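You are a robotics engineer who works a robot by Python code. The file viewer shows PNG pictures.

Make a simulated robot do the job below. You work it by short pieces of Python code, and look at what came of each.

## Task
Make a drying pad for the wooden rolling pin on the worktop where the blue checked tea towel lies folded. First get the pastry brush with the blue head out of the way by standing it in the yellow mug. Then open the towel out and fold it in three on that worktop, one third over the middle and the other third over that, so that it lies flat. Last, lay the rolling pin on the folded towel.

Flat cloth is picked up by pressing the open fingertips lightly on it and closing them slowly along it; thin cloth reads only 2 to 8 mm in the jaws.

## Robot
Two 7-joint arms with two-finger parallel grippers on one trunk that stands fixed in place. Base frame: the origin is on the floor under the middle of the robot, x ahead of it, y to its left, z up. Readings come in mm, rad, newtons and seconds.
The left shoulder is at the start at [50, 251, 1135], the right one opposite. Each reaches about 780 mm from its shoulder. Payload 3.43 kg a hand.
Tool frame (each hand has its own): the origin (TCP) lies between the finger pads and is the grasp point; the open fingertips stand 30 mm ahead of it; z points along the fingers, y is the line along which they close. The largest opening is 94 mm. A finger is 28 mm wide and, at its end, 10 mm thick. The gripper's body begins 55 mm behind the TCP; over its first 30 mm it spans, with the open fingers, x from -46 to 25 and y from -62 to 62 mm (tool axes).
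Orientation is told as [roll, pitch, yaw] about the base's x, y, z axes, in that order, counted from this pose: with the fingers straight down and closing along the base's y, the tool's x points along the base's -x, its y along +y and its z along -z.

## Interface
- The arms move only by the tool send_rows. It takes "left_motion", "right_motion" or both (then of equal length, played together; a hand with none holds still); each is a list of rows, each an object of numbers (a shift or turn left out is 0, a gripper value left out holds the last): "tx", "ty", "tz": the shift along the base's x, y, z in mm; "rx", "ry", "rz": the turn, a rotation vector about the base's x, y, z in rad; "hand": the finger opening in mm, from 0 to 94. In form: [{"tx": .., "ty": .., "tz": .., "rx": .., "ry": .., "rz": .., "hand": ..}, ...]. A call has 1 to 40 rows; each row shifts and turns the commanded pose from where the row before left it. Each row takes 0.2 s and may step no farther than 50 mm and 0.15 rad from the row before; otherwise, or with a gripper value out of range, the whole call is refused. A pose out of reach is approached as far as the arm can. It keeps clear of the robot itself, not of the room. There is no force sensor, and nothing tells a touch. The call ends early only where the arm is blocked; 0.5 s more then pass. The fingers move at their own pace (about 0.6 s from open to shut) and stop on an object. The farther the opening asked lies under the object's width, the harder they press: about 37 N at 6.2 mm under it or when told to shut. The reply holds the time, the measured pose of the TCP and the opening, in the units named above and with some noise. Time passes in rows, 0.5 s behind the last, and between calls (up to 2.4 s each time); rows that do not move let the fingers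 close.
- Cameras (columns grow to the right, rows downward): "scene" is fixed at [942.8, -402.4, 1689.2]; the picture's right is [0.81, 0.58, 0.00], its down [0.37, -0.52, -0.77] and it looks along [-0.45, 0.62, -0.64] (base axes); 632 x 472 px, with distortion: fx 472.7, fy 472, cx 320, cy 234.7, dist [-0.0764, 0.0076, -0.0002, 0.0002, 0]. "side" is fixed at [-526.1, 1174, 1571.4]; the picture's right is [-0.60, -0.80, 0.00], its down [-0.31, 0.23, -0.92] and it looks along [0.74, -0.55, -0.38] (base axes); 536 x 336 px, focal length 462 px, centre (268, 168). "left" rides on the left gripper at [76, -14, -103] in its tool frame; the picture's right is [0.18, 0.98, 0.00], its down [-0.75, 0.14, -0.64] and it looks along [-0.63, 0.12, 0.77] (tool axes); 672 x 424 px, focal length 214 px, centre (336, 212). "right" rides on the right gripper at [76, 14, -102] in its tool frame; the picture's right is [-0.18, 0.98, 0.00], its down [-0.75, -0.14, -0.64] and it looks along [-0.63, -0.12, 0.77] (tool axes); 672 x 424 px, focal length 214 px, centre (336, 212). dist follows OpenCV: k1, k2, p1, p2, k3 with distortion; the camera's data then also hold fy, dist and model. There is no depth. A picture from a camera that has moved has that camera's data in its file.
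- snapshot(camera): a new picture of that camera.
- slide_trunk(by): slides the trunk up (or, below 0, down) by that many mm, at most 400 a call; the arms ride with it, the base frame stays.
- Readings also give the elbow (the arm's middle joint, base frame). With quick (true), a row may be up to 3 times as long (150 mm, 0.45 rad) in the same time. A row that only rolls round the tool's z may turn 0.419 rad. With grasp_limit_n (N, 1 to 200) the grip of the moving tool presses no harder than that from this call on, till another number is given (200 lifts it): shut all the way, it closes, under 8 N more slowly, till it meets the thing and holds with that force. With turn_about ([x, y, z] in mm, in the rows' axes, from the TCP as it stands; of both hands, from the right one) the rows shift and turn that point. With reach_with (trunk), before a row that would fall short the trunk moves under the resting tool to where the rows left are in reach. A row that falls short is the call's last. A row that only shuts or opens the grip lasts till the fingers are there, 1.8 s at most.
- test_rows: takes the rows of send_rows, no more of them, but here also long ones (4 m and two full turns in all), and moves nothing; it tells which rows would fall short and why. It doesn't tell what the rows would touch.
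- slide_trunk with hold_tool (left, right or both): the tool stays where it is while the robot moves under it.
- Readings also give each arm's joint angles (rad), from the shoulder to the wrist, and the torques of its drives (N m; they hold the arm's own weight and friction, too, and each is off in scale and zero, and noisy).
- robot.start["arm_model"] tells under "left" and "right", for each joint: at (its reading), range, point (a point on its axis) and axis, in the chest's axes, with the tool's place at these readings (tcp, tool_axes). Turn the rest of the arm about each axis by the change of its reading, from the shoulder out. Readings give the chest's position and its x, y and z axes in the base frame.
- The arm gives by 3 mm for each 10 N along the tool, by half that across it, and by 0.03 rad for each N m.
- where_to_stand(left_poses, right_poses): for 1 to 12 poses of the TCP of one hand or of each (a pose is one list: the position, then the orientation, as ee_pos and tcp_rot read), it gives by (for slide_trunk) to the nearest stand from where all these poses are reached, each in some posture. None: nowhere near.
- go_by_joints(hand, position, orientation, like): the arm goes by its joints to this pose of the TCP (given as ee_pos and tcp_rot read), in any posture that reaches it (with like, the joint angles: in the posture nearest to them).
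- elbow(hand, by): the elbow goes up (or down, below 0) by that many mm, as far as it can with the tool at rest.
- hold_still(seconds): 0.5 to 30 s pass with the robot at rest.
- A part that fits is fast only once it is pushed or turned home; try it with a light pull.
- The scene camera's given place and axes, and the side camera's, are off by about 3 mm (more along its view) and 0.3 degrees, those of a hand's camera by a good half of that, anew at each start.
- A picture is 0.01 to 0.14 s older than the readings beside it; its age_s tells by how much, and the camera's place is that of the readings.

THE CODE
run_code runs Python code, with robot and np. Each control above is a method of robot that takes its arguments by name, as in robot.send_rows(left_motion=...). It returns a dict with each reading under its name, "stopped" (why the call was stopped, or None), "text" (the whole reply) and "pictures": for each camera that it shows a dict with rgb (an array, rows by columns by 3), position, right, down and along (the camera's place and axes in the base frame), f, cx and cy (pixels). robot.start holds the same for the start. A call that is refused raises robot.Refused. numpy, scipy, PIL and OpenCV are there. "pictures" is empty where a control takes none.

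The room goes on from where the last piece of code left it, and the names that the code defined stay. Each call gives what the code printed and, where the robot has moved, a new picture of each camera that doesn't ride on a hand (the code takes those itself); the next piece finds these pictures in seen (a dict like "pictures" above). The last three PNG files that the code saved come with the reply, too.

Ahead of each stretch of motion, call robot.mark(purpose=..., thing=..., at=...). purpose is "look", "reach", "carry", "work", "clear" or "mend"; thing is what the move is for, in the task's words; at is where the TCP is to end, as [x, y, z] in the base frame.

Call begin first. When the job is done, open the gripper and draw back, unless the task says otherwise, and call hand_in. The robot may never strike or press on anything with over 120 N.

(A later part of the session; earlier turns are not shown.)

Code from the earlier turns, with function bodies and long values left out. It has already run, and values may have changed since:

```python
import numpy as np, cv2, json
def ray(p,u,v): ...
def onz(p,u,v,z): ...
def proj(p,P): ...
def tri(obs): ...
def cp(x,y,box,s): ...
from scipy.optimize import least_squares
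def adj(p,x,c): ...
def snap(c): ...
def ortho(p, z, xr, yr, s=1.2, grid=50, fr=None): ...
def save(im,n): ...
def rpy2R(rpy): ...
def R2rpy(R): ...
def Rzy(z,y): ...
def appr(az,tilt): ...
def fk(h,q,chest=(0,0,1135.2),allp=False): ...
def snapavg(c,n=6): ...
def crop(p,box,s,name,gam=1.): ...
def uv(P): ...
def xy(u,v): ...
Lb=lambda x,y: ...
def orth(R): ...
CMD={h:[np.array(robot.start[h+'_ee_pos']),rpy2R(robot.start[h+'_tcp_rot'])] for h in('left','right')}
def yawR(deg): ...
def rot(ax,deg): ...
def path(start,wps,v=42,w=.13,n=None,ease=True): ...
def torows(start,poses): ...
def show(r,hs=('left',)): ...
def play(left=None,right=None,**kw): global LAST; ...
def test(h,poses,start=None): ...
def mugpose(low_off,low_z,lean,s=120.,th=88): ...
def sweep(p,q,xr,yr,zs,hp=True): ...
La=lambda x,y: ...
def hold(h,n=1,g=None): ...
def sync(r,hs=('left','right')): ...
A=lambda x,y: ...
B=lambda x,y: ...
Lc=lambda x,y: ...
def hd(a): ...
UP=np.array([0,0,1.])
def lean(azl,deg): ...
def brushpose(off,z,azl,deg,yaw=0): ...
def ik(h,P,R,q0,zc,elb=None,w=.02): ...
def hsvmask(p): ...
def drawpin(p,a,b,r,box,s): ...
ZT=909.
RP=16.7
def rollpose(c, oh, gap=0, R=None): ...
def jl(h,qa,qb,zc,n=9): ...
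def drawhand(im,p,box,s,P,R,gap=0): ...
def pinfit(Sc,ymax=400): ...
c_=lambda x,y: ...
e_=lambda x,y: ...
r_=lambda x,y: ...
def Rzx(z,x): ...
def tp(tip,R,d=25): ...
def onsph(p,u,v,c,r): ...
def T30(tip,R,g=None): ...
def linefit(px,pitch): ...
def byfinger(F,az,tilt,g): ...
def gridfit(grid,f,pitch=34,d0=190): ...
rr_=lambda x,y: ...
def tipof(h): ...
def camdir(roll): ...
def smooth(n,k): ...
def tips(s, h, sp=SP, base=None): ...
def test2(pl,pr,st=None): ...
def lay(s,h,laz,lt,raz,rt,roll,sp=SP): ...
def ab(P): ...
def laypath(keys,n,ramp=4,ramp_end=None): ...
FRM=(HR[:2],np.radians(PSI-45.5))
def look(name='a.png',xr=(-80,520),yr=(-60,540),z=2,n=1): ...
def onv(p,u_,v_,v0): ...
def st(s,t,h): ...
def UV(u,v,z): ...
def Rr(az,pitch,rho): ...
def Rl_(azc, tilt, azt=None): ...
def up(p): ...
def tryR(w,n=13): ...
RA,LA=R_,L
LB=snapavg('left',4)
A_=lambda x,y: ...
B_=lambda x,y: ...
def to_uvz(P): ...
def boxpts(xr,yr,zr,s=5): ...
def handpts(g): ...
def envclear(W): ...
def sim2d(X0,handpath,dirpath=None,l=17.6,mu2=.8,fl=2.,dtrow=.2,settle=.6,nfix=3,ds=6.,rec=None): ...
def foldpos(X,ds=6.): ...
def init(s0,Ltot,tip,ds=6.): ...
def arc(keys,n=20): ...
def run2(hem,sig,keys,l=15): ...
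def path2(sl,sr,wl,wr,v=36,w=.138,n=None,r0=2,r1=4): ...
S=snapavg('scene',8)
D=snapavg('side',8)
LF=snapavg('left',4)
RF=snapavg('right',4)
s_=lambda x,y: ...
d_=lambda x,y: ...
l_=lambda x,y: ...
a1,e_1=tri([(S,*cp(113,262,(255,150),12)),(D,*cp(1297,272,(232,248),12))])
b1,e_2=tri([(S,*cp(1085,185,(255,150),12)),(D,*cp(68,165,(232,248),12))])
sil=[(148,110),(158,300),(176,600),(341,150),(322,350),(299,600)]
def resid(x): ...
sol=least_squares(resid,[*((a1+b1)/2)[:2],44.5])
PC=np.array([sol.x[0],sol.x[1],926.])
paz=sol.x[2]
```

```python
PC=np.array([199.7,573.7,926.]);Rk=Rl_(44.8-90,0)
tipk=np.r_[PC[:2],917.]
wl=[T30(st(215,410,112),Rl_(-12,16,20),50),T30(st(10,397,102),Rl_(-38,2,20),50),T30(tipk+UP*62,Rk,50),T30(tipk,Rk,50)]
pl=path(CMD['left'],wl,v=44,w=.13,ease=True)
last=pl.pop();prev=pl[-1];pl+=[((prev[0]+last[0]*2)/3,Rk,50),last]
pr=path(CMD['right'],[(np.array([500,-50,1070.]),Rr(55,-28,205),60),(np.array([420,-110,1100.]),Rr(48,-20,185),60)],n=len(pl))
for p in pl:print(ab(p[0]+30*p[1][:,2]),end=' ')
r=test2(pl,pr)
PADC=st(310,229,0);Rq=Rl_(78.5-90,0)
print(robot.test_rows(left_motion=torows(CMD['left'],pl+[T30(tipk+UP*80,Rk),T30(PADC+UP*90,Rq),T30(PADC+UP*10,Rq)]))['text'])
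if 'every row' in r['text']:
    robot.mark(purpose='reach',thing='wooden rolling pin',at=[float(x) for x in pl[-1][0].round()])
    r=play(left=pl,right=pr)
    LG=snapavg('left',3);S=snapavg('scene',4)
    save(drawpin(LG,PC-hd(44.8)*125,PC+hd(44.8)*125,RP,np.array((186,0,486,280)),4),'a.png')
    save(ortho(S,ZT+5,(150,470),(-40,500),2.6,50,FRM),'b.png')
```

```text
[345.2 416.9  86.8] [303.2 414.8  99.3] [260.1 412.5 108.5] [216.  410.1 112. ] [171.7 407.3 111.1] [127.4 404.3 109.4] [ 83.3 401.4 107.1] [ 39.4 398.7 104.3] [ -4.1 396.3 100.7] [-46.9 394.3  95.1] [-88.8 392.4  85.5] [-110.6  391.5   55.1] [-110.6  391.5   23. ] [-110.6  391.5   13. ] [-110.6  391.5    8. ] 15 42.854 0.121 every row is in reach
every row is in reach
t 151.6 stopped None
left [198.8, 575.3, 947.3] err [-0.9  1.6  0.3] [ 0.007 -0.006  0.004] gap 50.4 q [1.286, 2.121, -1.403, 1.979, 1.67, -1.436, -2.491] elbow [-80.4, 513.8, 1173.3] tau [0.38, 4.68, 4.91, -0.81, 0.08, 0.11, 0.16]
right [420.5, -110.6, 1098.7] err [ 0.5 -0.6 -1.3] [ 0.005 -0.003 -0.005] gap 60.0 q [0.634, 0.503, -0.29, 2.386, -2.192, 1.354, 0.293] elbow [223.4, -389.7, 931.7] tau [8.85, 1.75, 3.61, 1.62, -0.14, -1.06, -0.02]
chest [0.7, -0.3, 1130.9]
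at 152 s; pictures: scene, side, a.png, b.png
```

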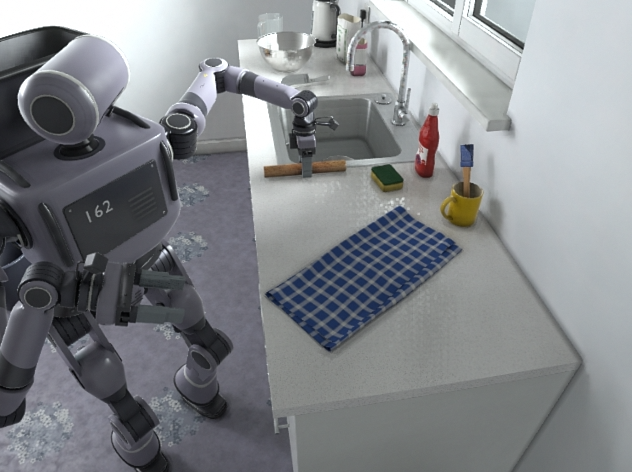

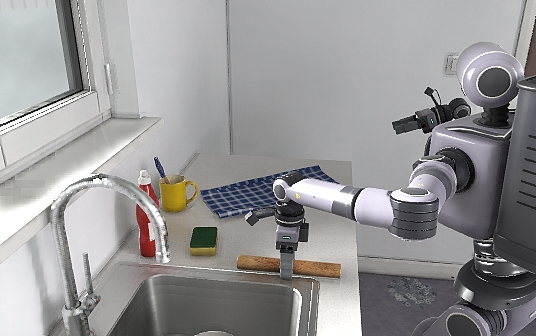

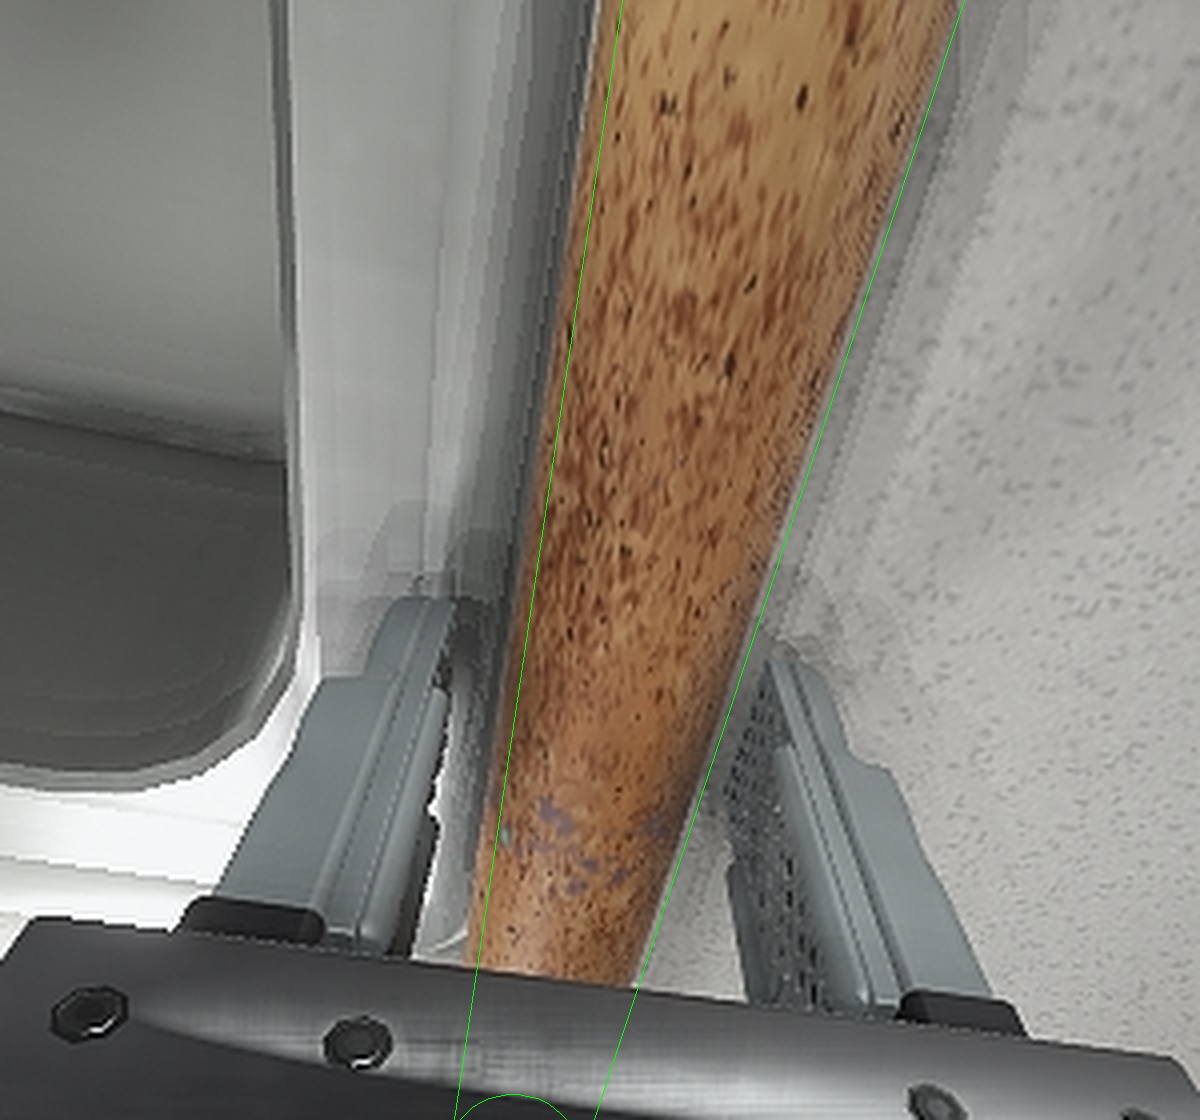

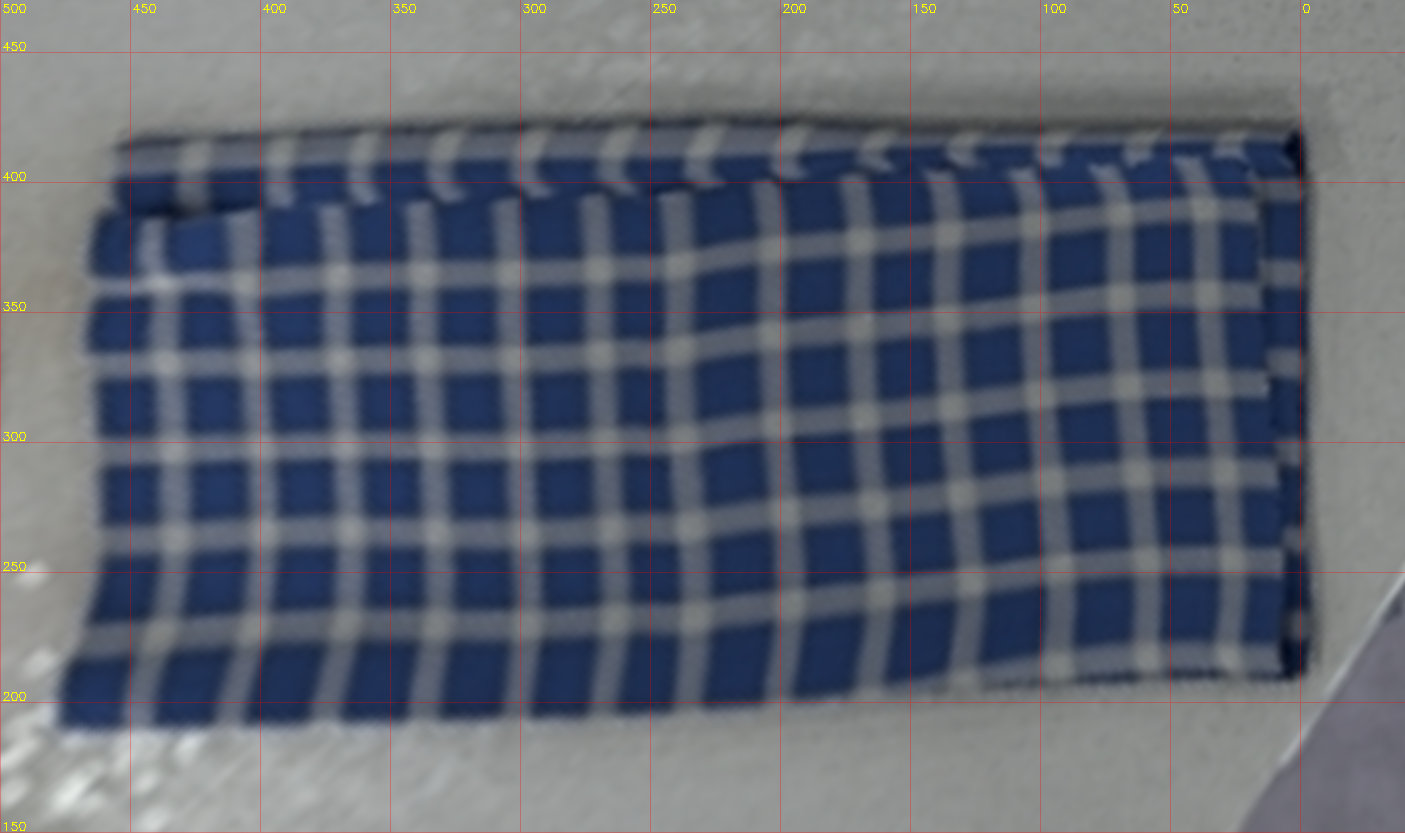

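```python
robot.mark(purpose='reach',thing='wooden rolling pin',at=[float(x) for x in CMD['left'][0].round()])
r=play(left=hold('left',1,0),grasp_limit_n=30)
gap=r['left_finger_gap']
if 29<gap<37:
    PADC=st(312,229,0);Rq=Rl_(78.7-90,0);tipq=np.r_[PADC[:2],922.]
    tipk=tipof('left')
    wl=[T30(tipk+np.array([8,-6,45]),Rk),T30(st(-40,365,92),Rl_(-40,0)),T30(st(235,258,88),Rl_(-16,0)),T30(tipq+UP*32,Rq),T30(tipq+UP*6,Rq)]
    pl=path(CMD['left'],wl,v=38,w=.12)+[T30(tipq+UP*2.5,Rq),T30(tipq,Rq)]
    for p in pl:print(ab(p[0]+30*p[1][:,2]),end=' ')
    t_=test('left',pl)
    if 'every row' in t_['text']:
        robot.mark(purpose='carry',thing='wooden rolling pin, onto the folded towel',at=[float(x) for x in pl[-1][0].round()])
        r=play(left=pl)
        LG=snapavg('left',3);S=snapavg('scene',4);D=snapavg('side',4)
        crop(LG,(186,0,486,280),4,'a.png',.7);crop(S,(290,190,450,330),8,'b.png',.7);crop(D,(205,150,345,230),10,'c.png',.7)
```

```text
t 152.5 stopped None
left [198.9, 575.3, 947.5] err [-0.8  1.6  0.5] [ 0.008 -0.004  0.004] gap 34.3 q [1.286, 2.121, -1.403, 1.979, 1.669, -1.436, -2.491] elbow [-80.4, 513.8, 1173.3] tau [-0.16, 4.59, 4.86, -0.36, 0.04, 0.21, 0.15]
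chest [0.6, -0.4, 1130.9]
[-109.   390.7   26.5] [-96.6 385.4  60.9] [-68.8 375.4  83.3] [-35.2 363.2  92. ] [ -0.3 350.   91.9] [ 34.5 336.5  91.8] [ 69.2 322.9  91.5] [103.9 309.2  91.1] [138.6 295.6  90.5] [173.3 281.9  89.8] [208.  268.4  88.9] [242.8 255.   87.3] [276.3 242.4  77.4] [306.  231.3  58.2] [312.  229.   32.1] [312. 229.  19.] [312.  229.   15.5] [312. 229.  13.] 18 every row is in reach
t 156.4 stopped None
left [577.3, 324.1, 952.1] err [0.2 0.5 0.1] [ 0.001  0.002 -0.001] gap 34.2 q [1.45, 0.611, -1.269, 1.0, 1.358, -1.714, -1.41] elbow [302.4, 408.7, 1106.3] tau [13.12, 0.48, 4.42, 1.75, 0.06, 0.16, 0.12]
chest [0.9, -0.2, 1131.1]
at 156 s; pictures: scene, side, a.png, b.png, c.png
```

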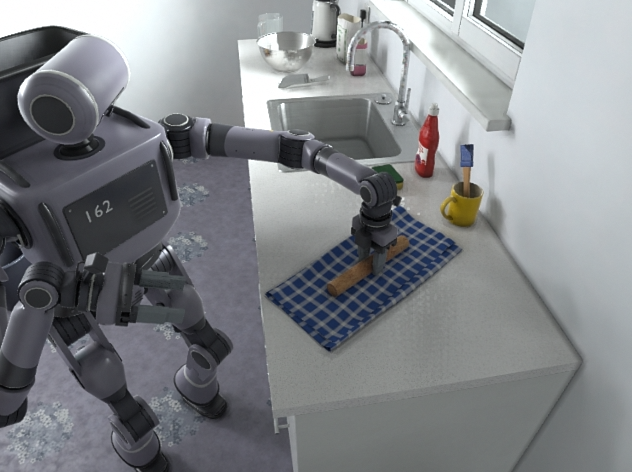

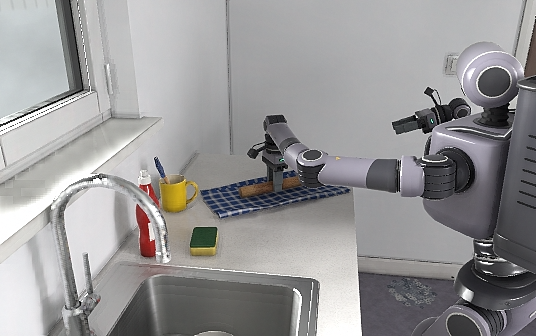

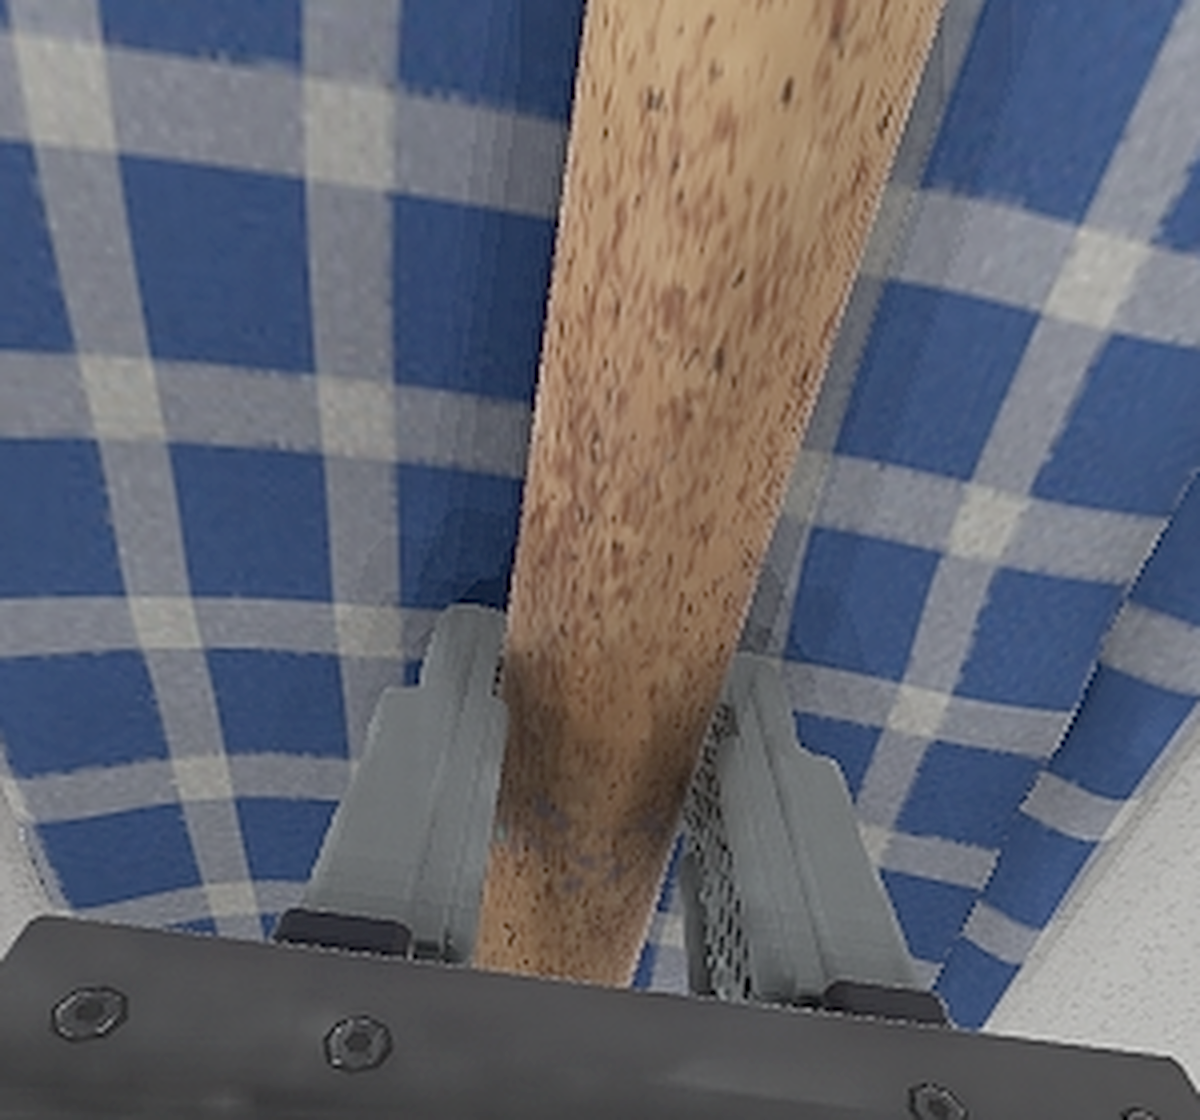

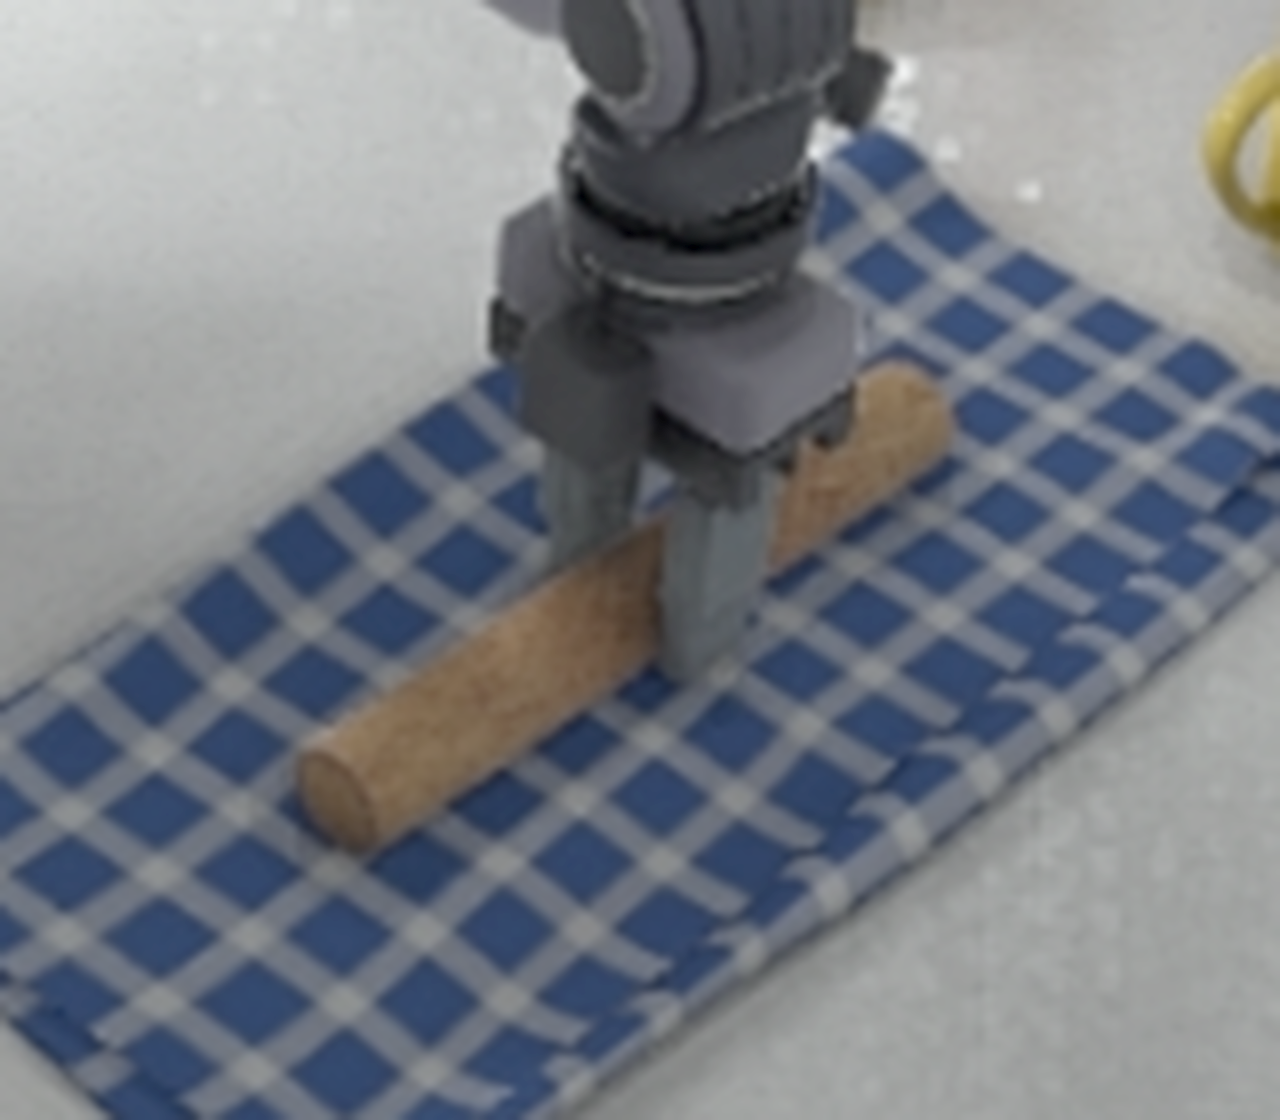

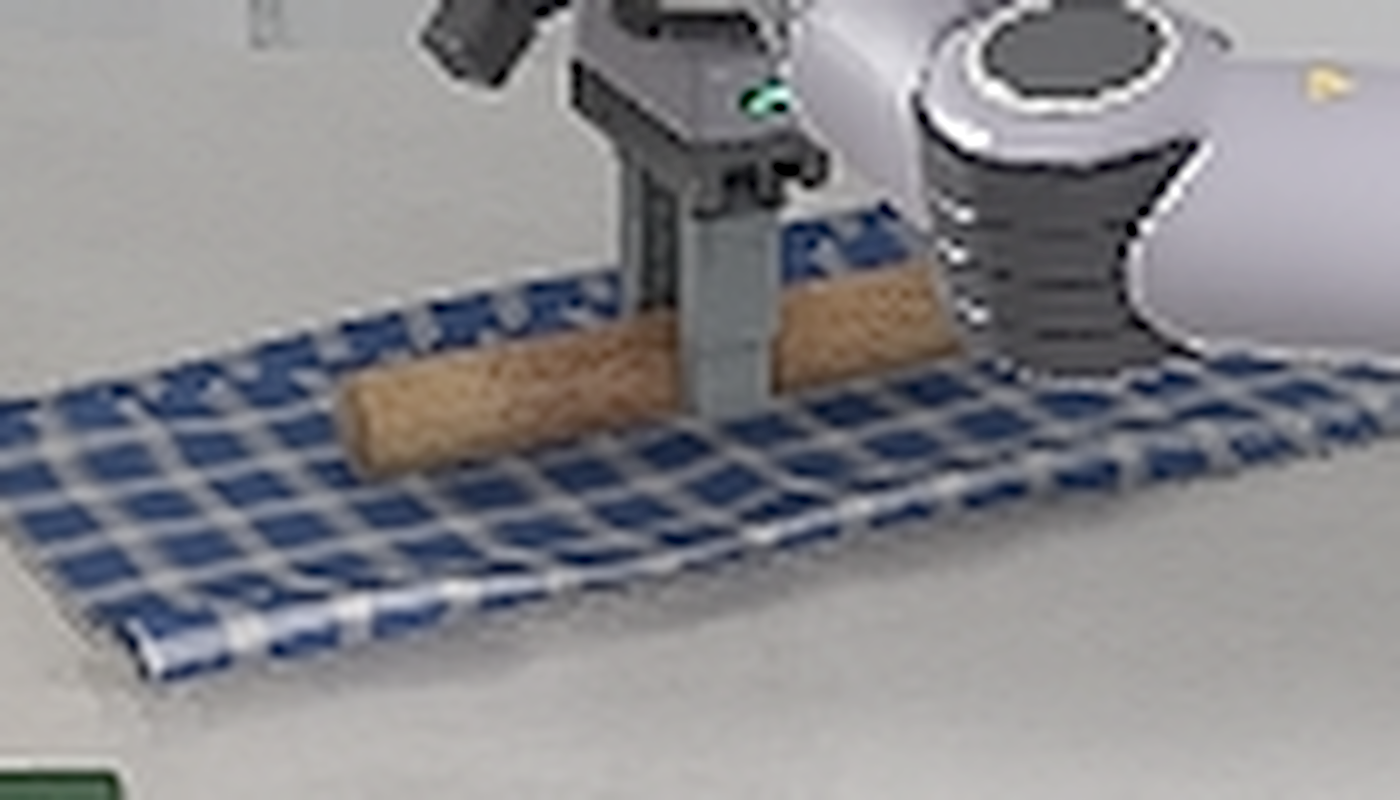

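```python
P,R=CMD['left']
back=np.array([385.,400.,1140.])
robot.mark(purpose='clear',thing='wooden rolling pin lying on the folded towel',at=[float(x) for x in back])
r=play(left=[(P-UP*1,R,None),(P-UP*1,R,58)])
pl=path(CMD['left'],[(P+UP*55,R,58),(P+np.array([-60,25,130]),R,58),(back,Rl_(-20,0),58)],v=40)
t_=test('left',pl)
if 'every row' in t_['text']:
    r=play(left=pl)
    S=snapavg('scene',4);D=snapavg('side',4)
    save(ortho(S,ZT+5,(150,470),(-40,500),2.6,50,FRM),'a.png');crop(S,(255,130,500,365),5,'b.png',.8);crop(D,(130,140,370,270),6,'c.png',.8)
```

```text
t 157.1 stopped None
left [577.2, 324.0, 952.4] err [0.1 0.4 1.4] [ 0.001  0.001 -0.001] gap 58.2 q [1.45, 0.611, -1.269, 1.0, 1.358, -1.714, -1.412] elbow [302.4, 408.7, 1106.3] tau [12.94, 0.68, 4.17, 1.64, 0.07, 0.06, 0.11]
chest [0.7, -0.3, 1131.2]
10 every row is in reach
t 159.7 stopped None
left [385.1, 399.5, 1139.9] err [ 0.1 -0.5 -0.1] [0.007 0.002 0.003] gap 58.2 q [2.178, 1.197, -1.663, 1.703, 1.864, -2.011, -1.356] elbow [154.9, 518.9, 1205.7] tau [7.25, -5.62, 4.95, -1.4, -0.04, 0.1, 0.07]
chest [-0.3, -1.2, 1131.3]
at 160 s; pictures: scene, side, a.png, b.png, c.png
```

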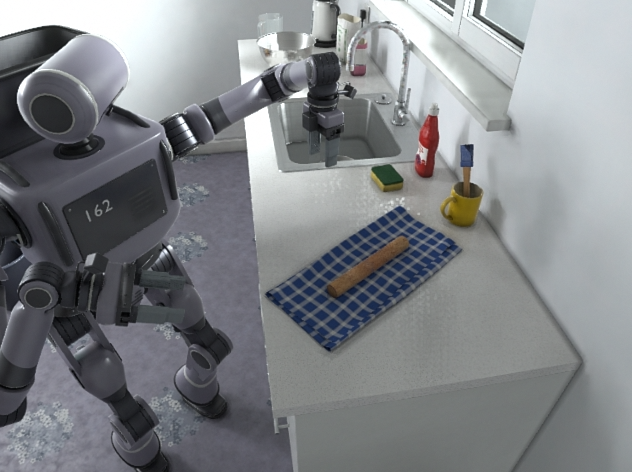

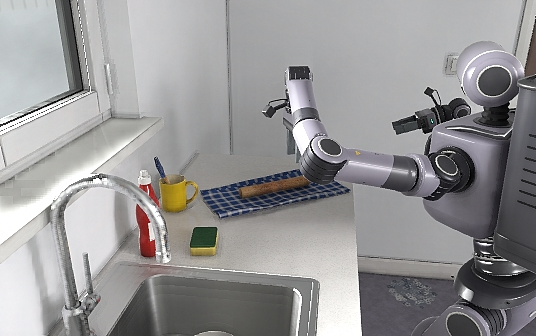

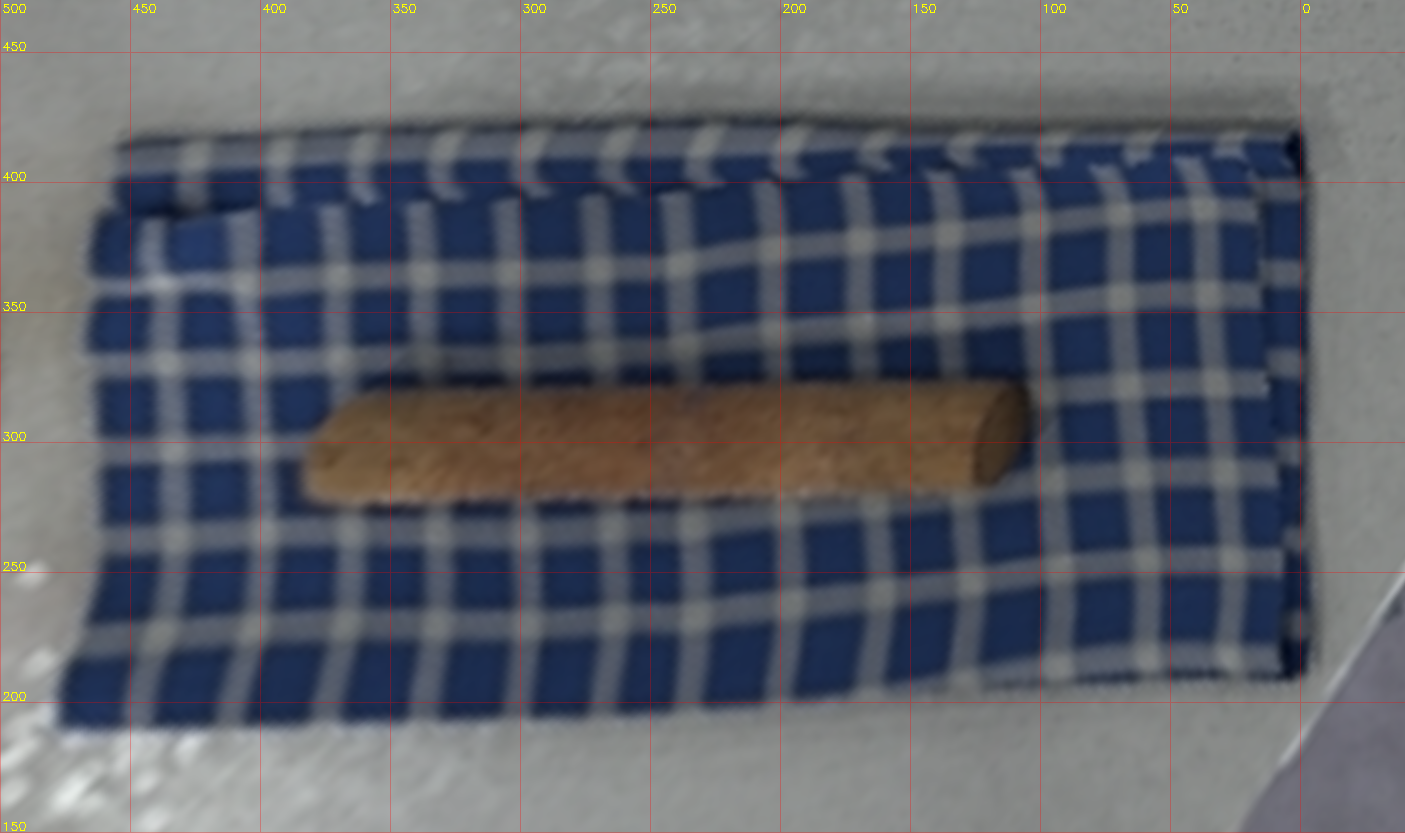

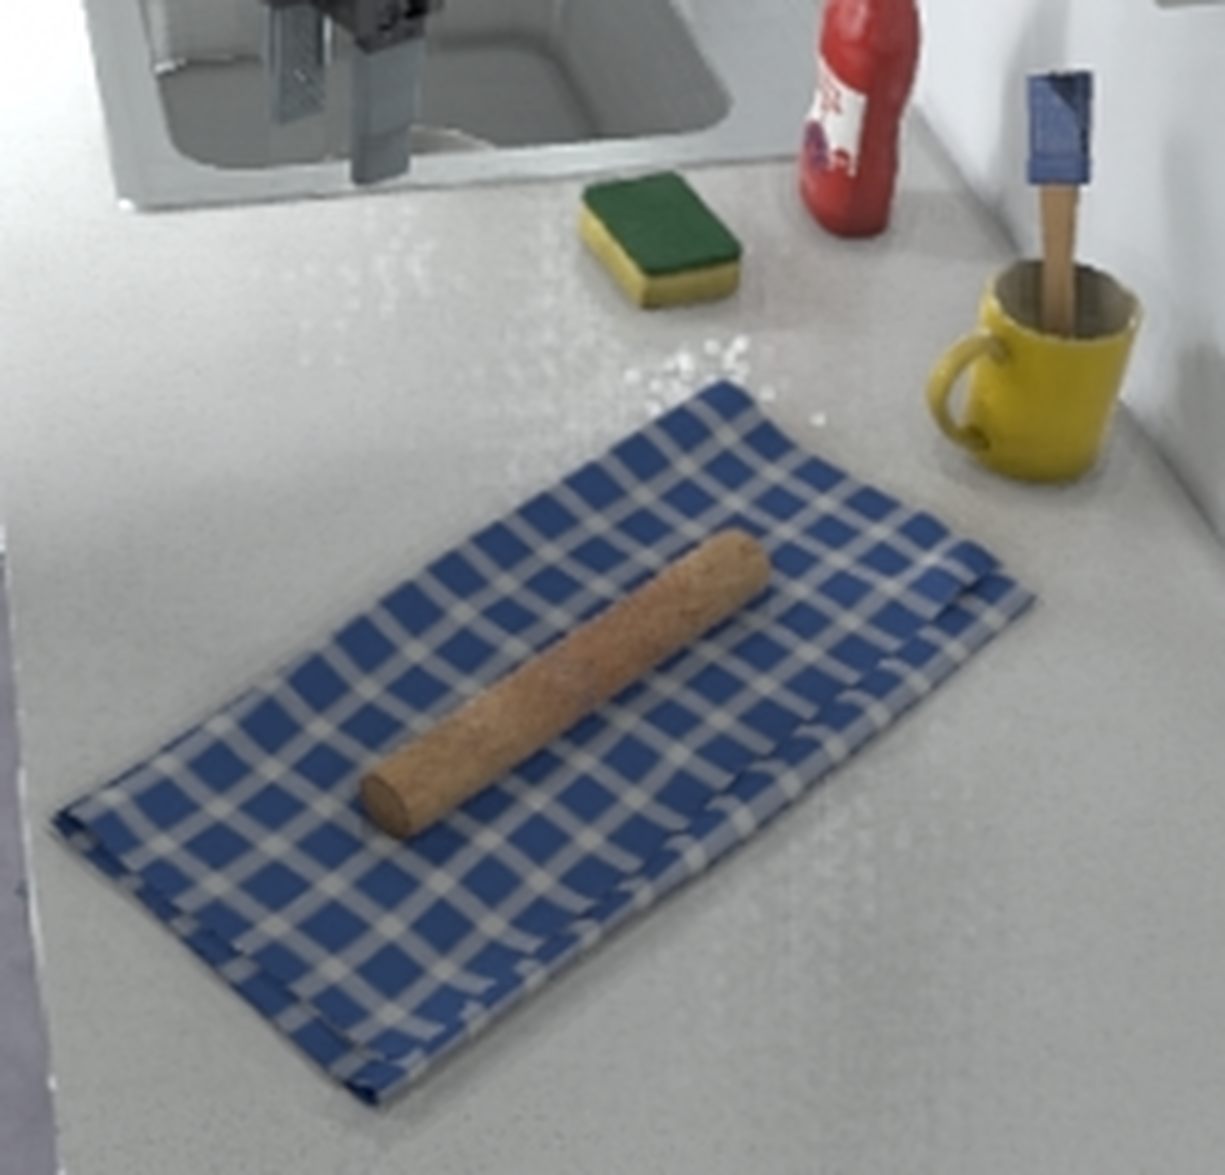

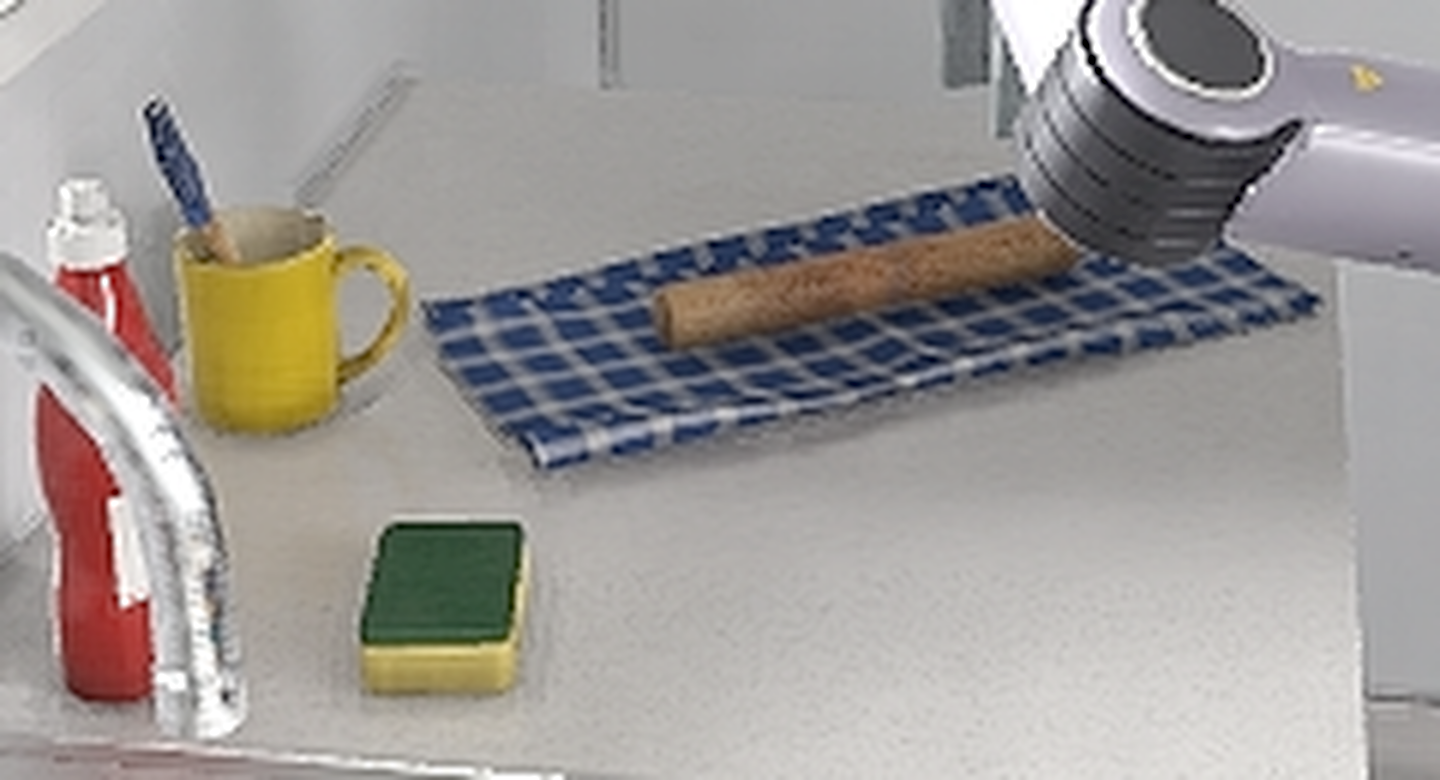

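```python
P0=robot.start['pictures']
save(np.hstack([crop(P0['scene'],(230,0,520,440),2.4,None,.9),crop(S,(230,0,520,440),2.4,None,.9)]),'a.png')
save(np.vstack([crop(P0['side'],(40,130,400,336),3,None,.9),crop(D,(40,130,400,336),3,None,.9)]),'b.png')
```

```text
at 160 s; pictures: a.png, b.png
```

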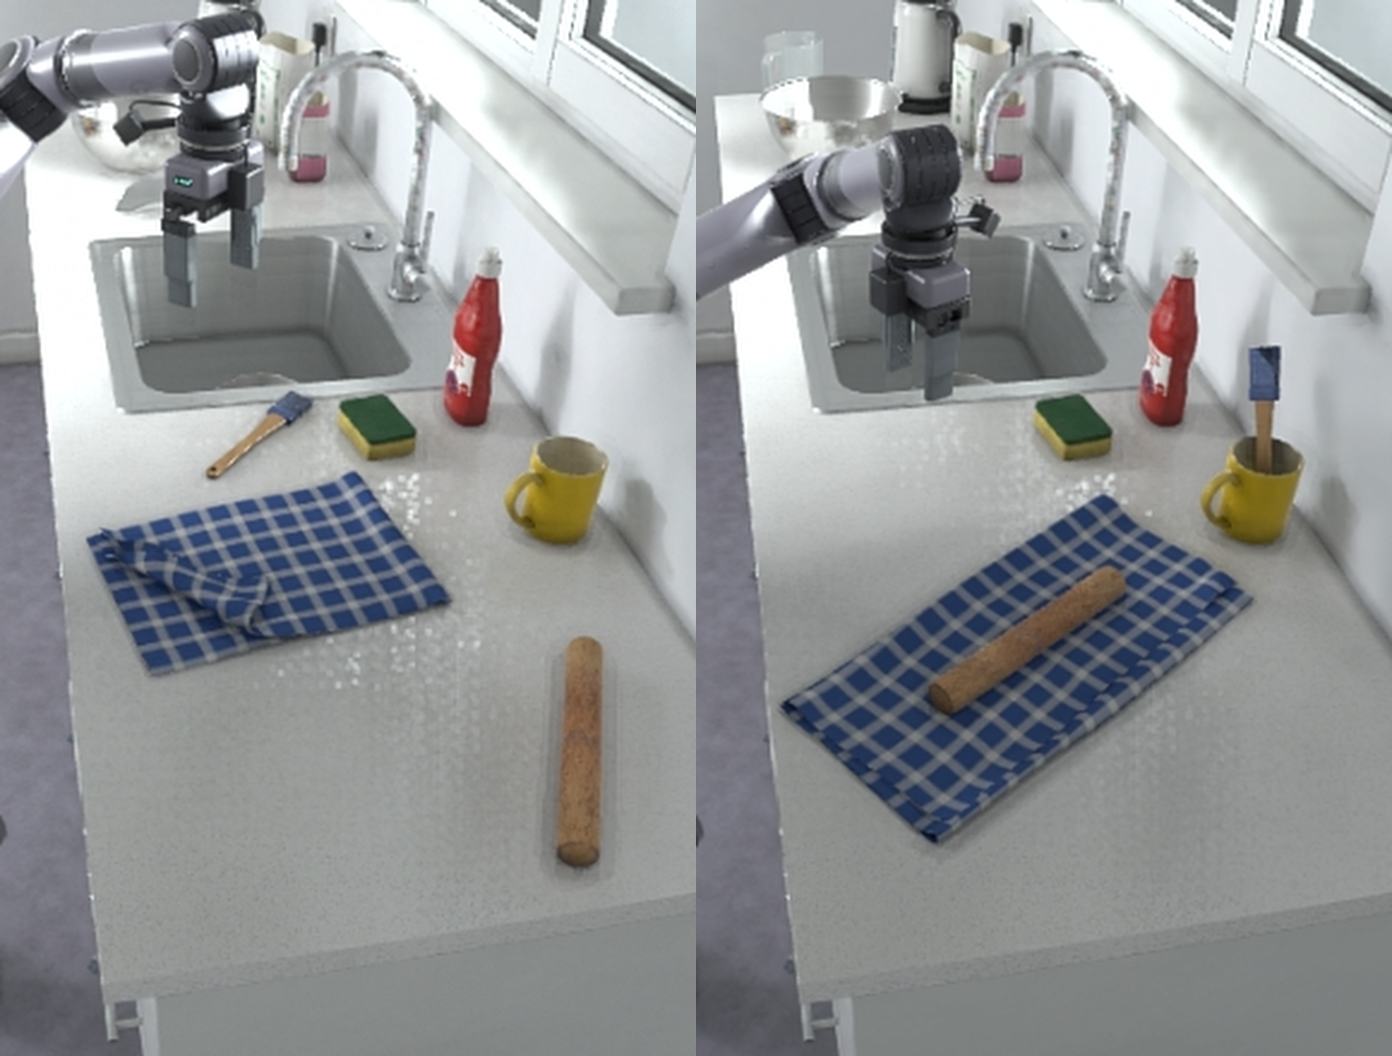

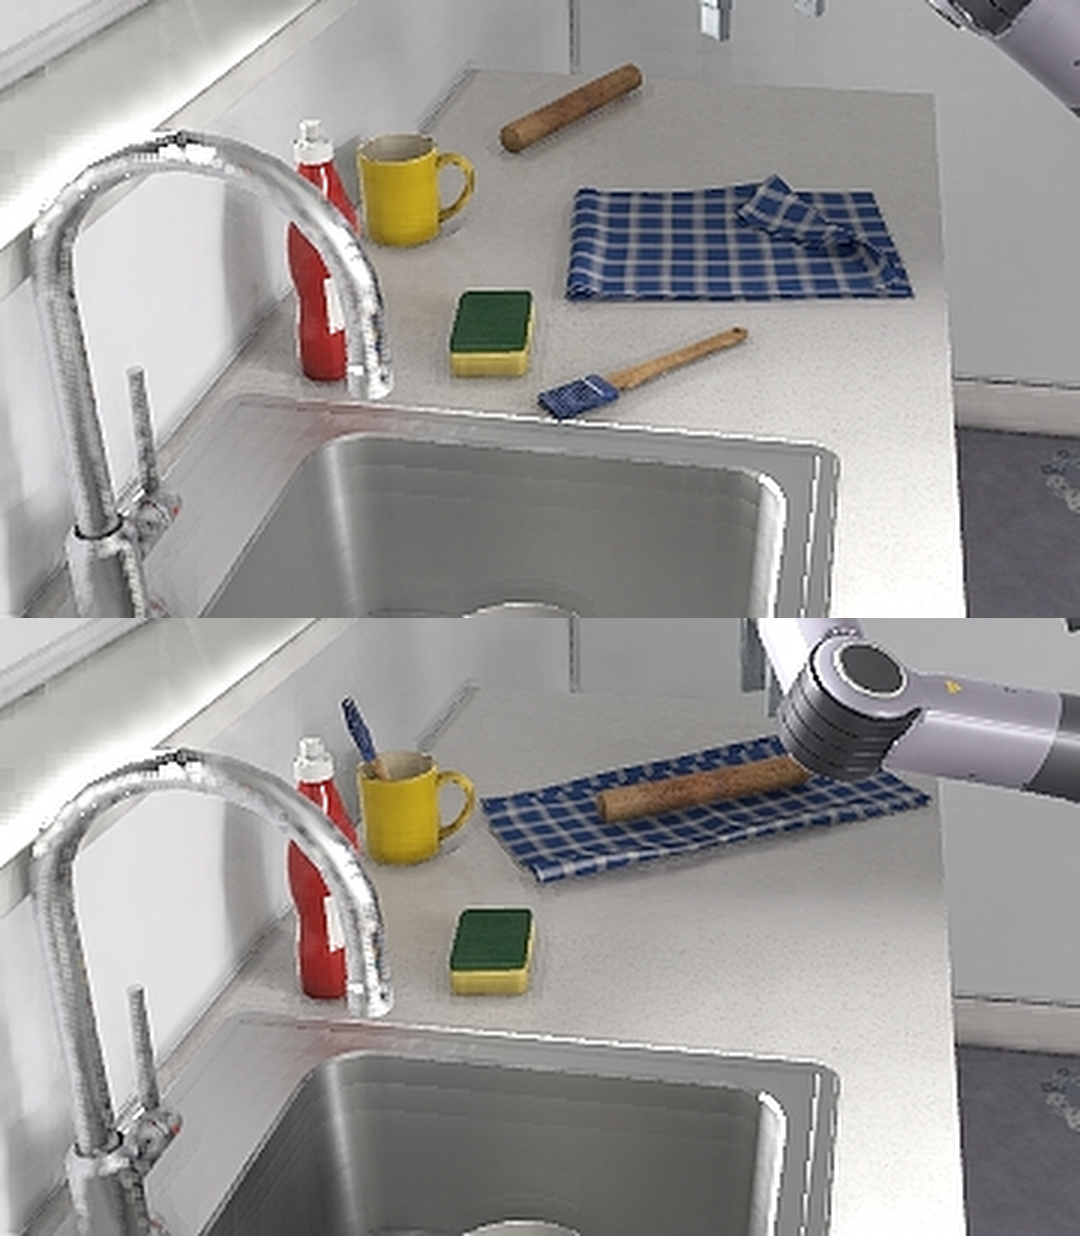

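Request:
hand_in()

```text
Handed in.
```

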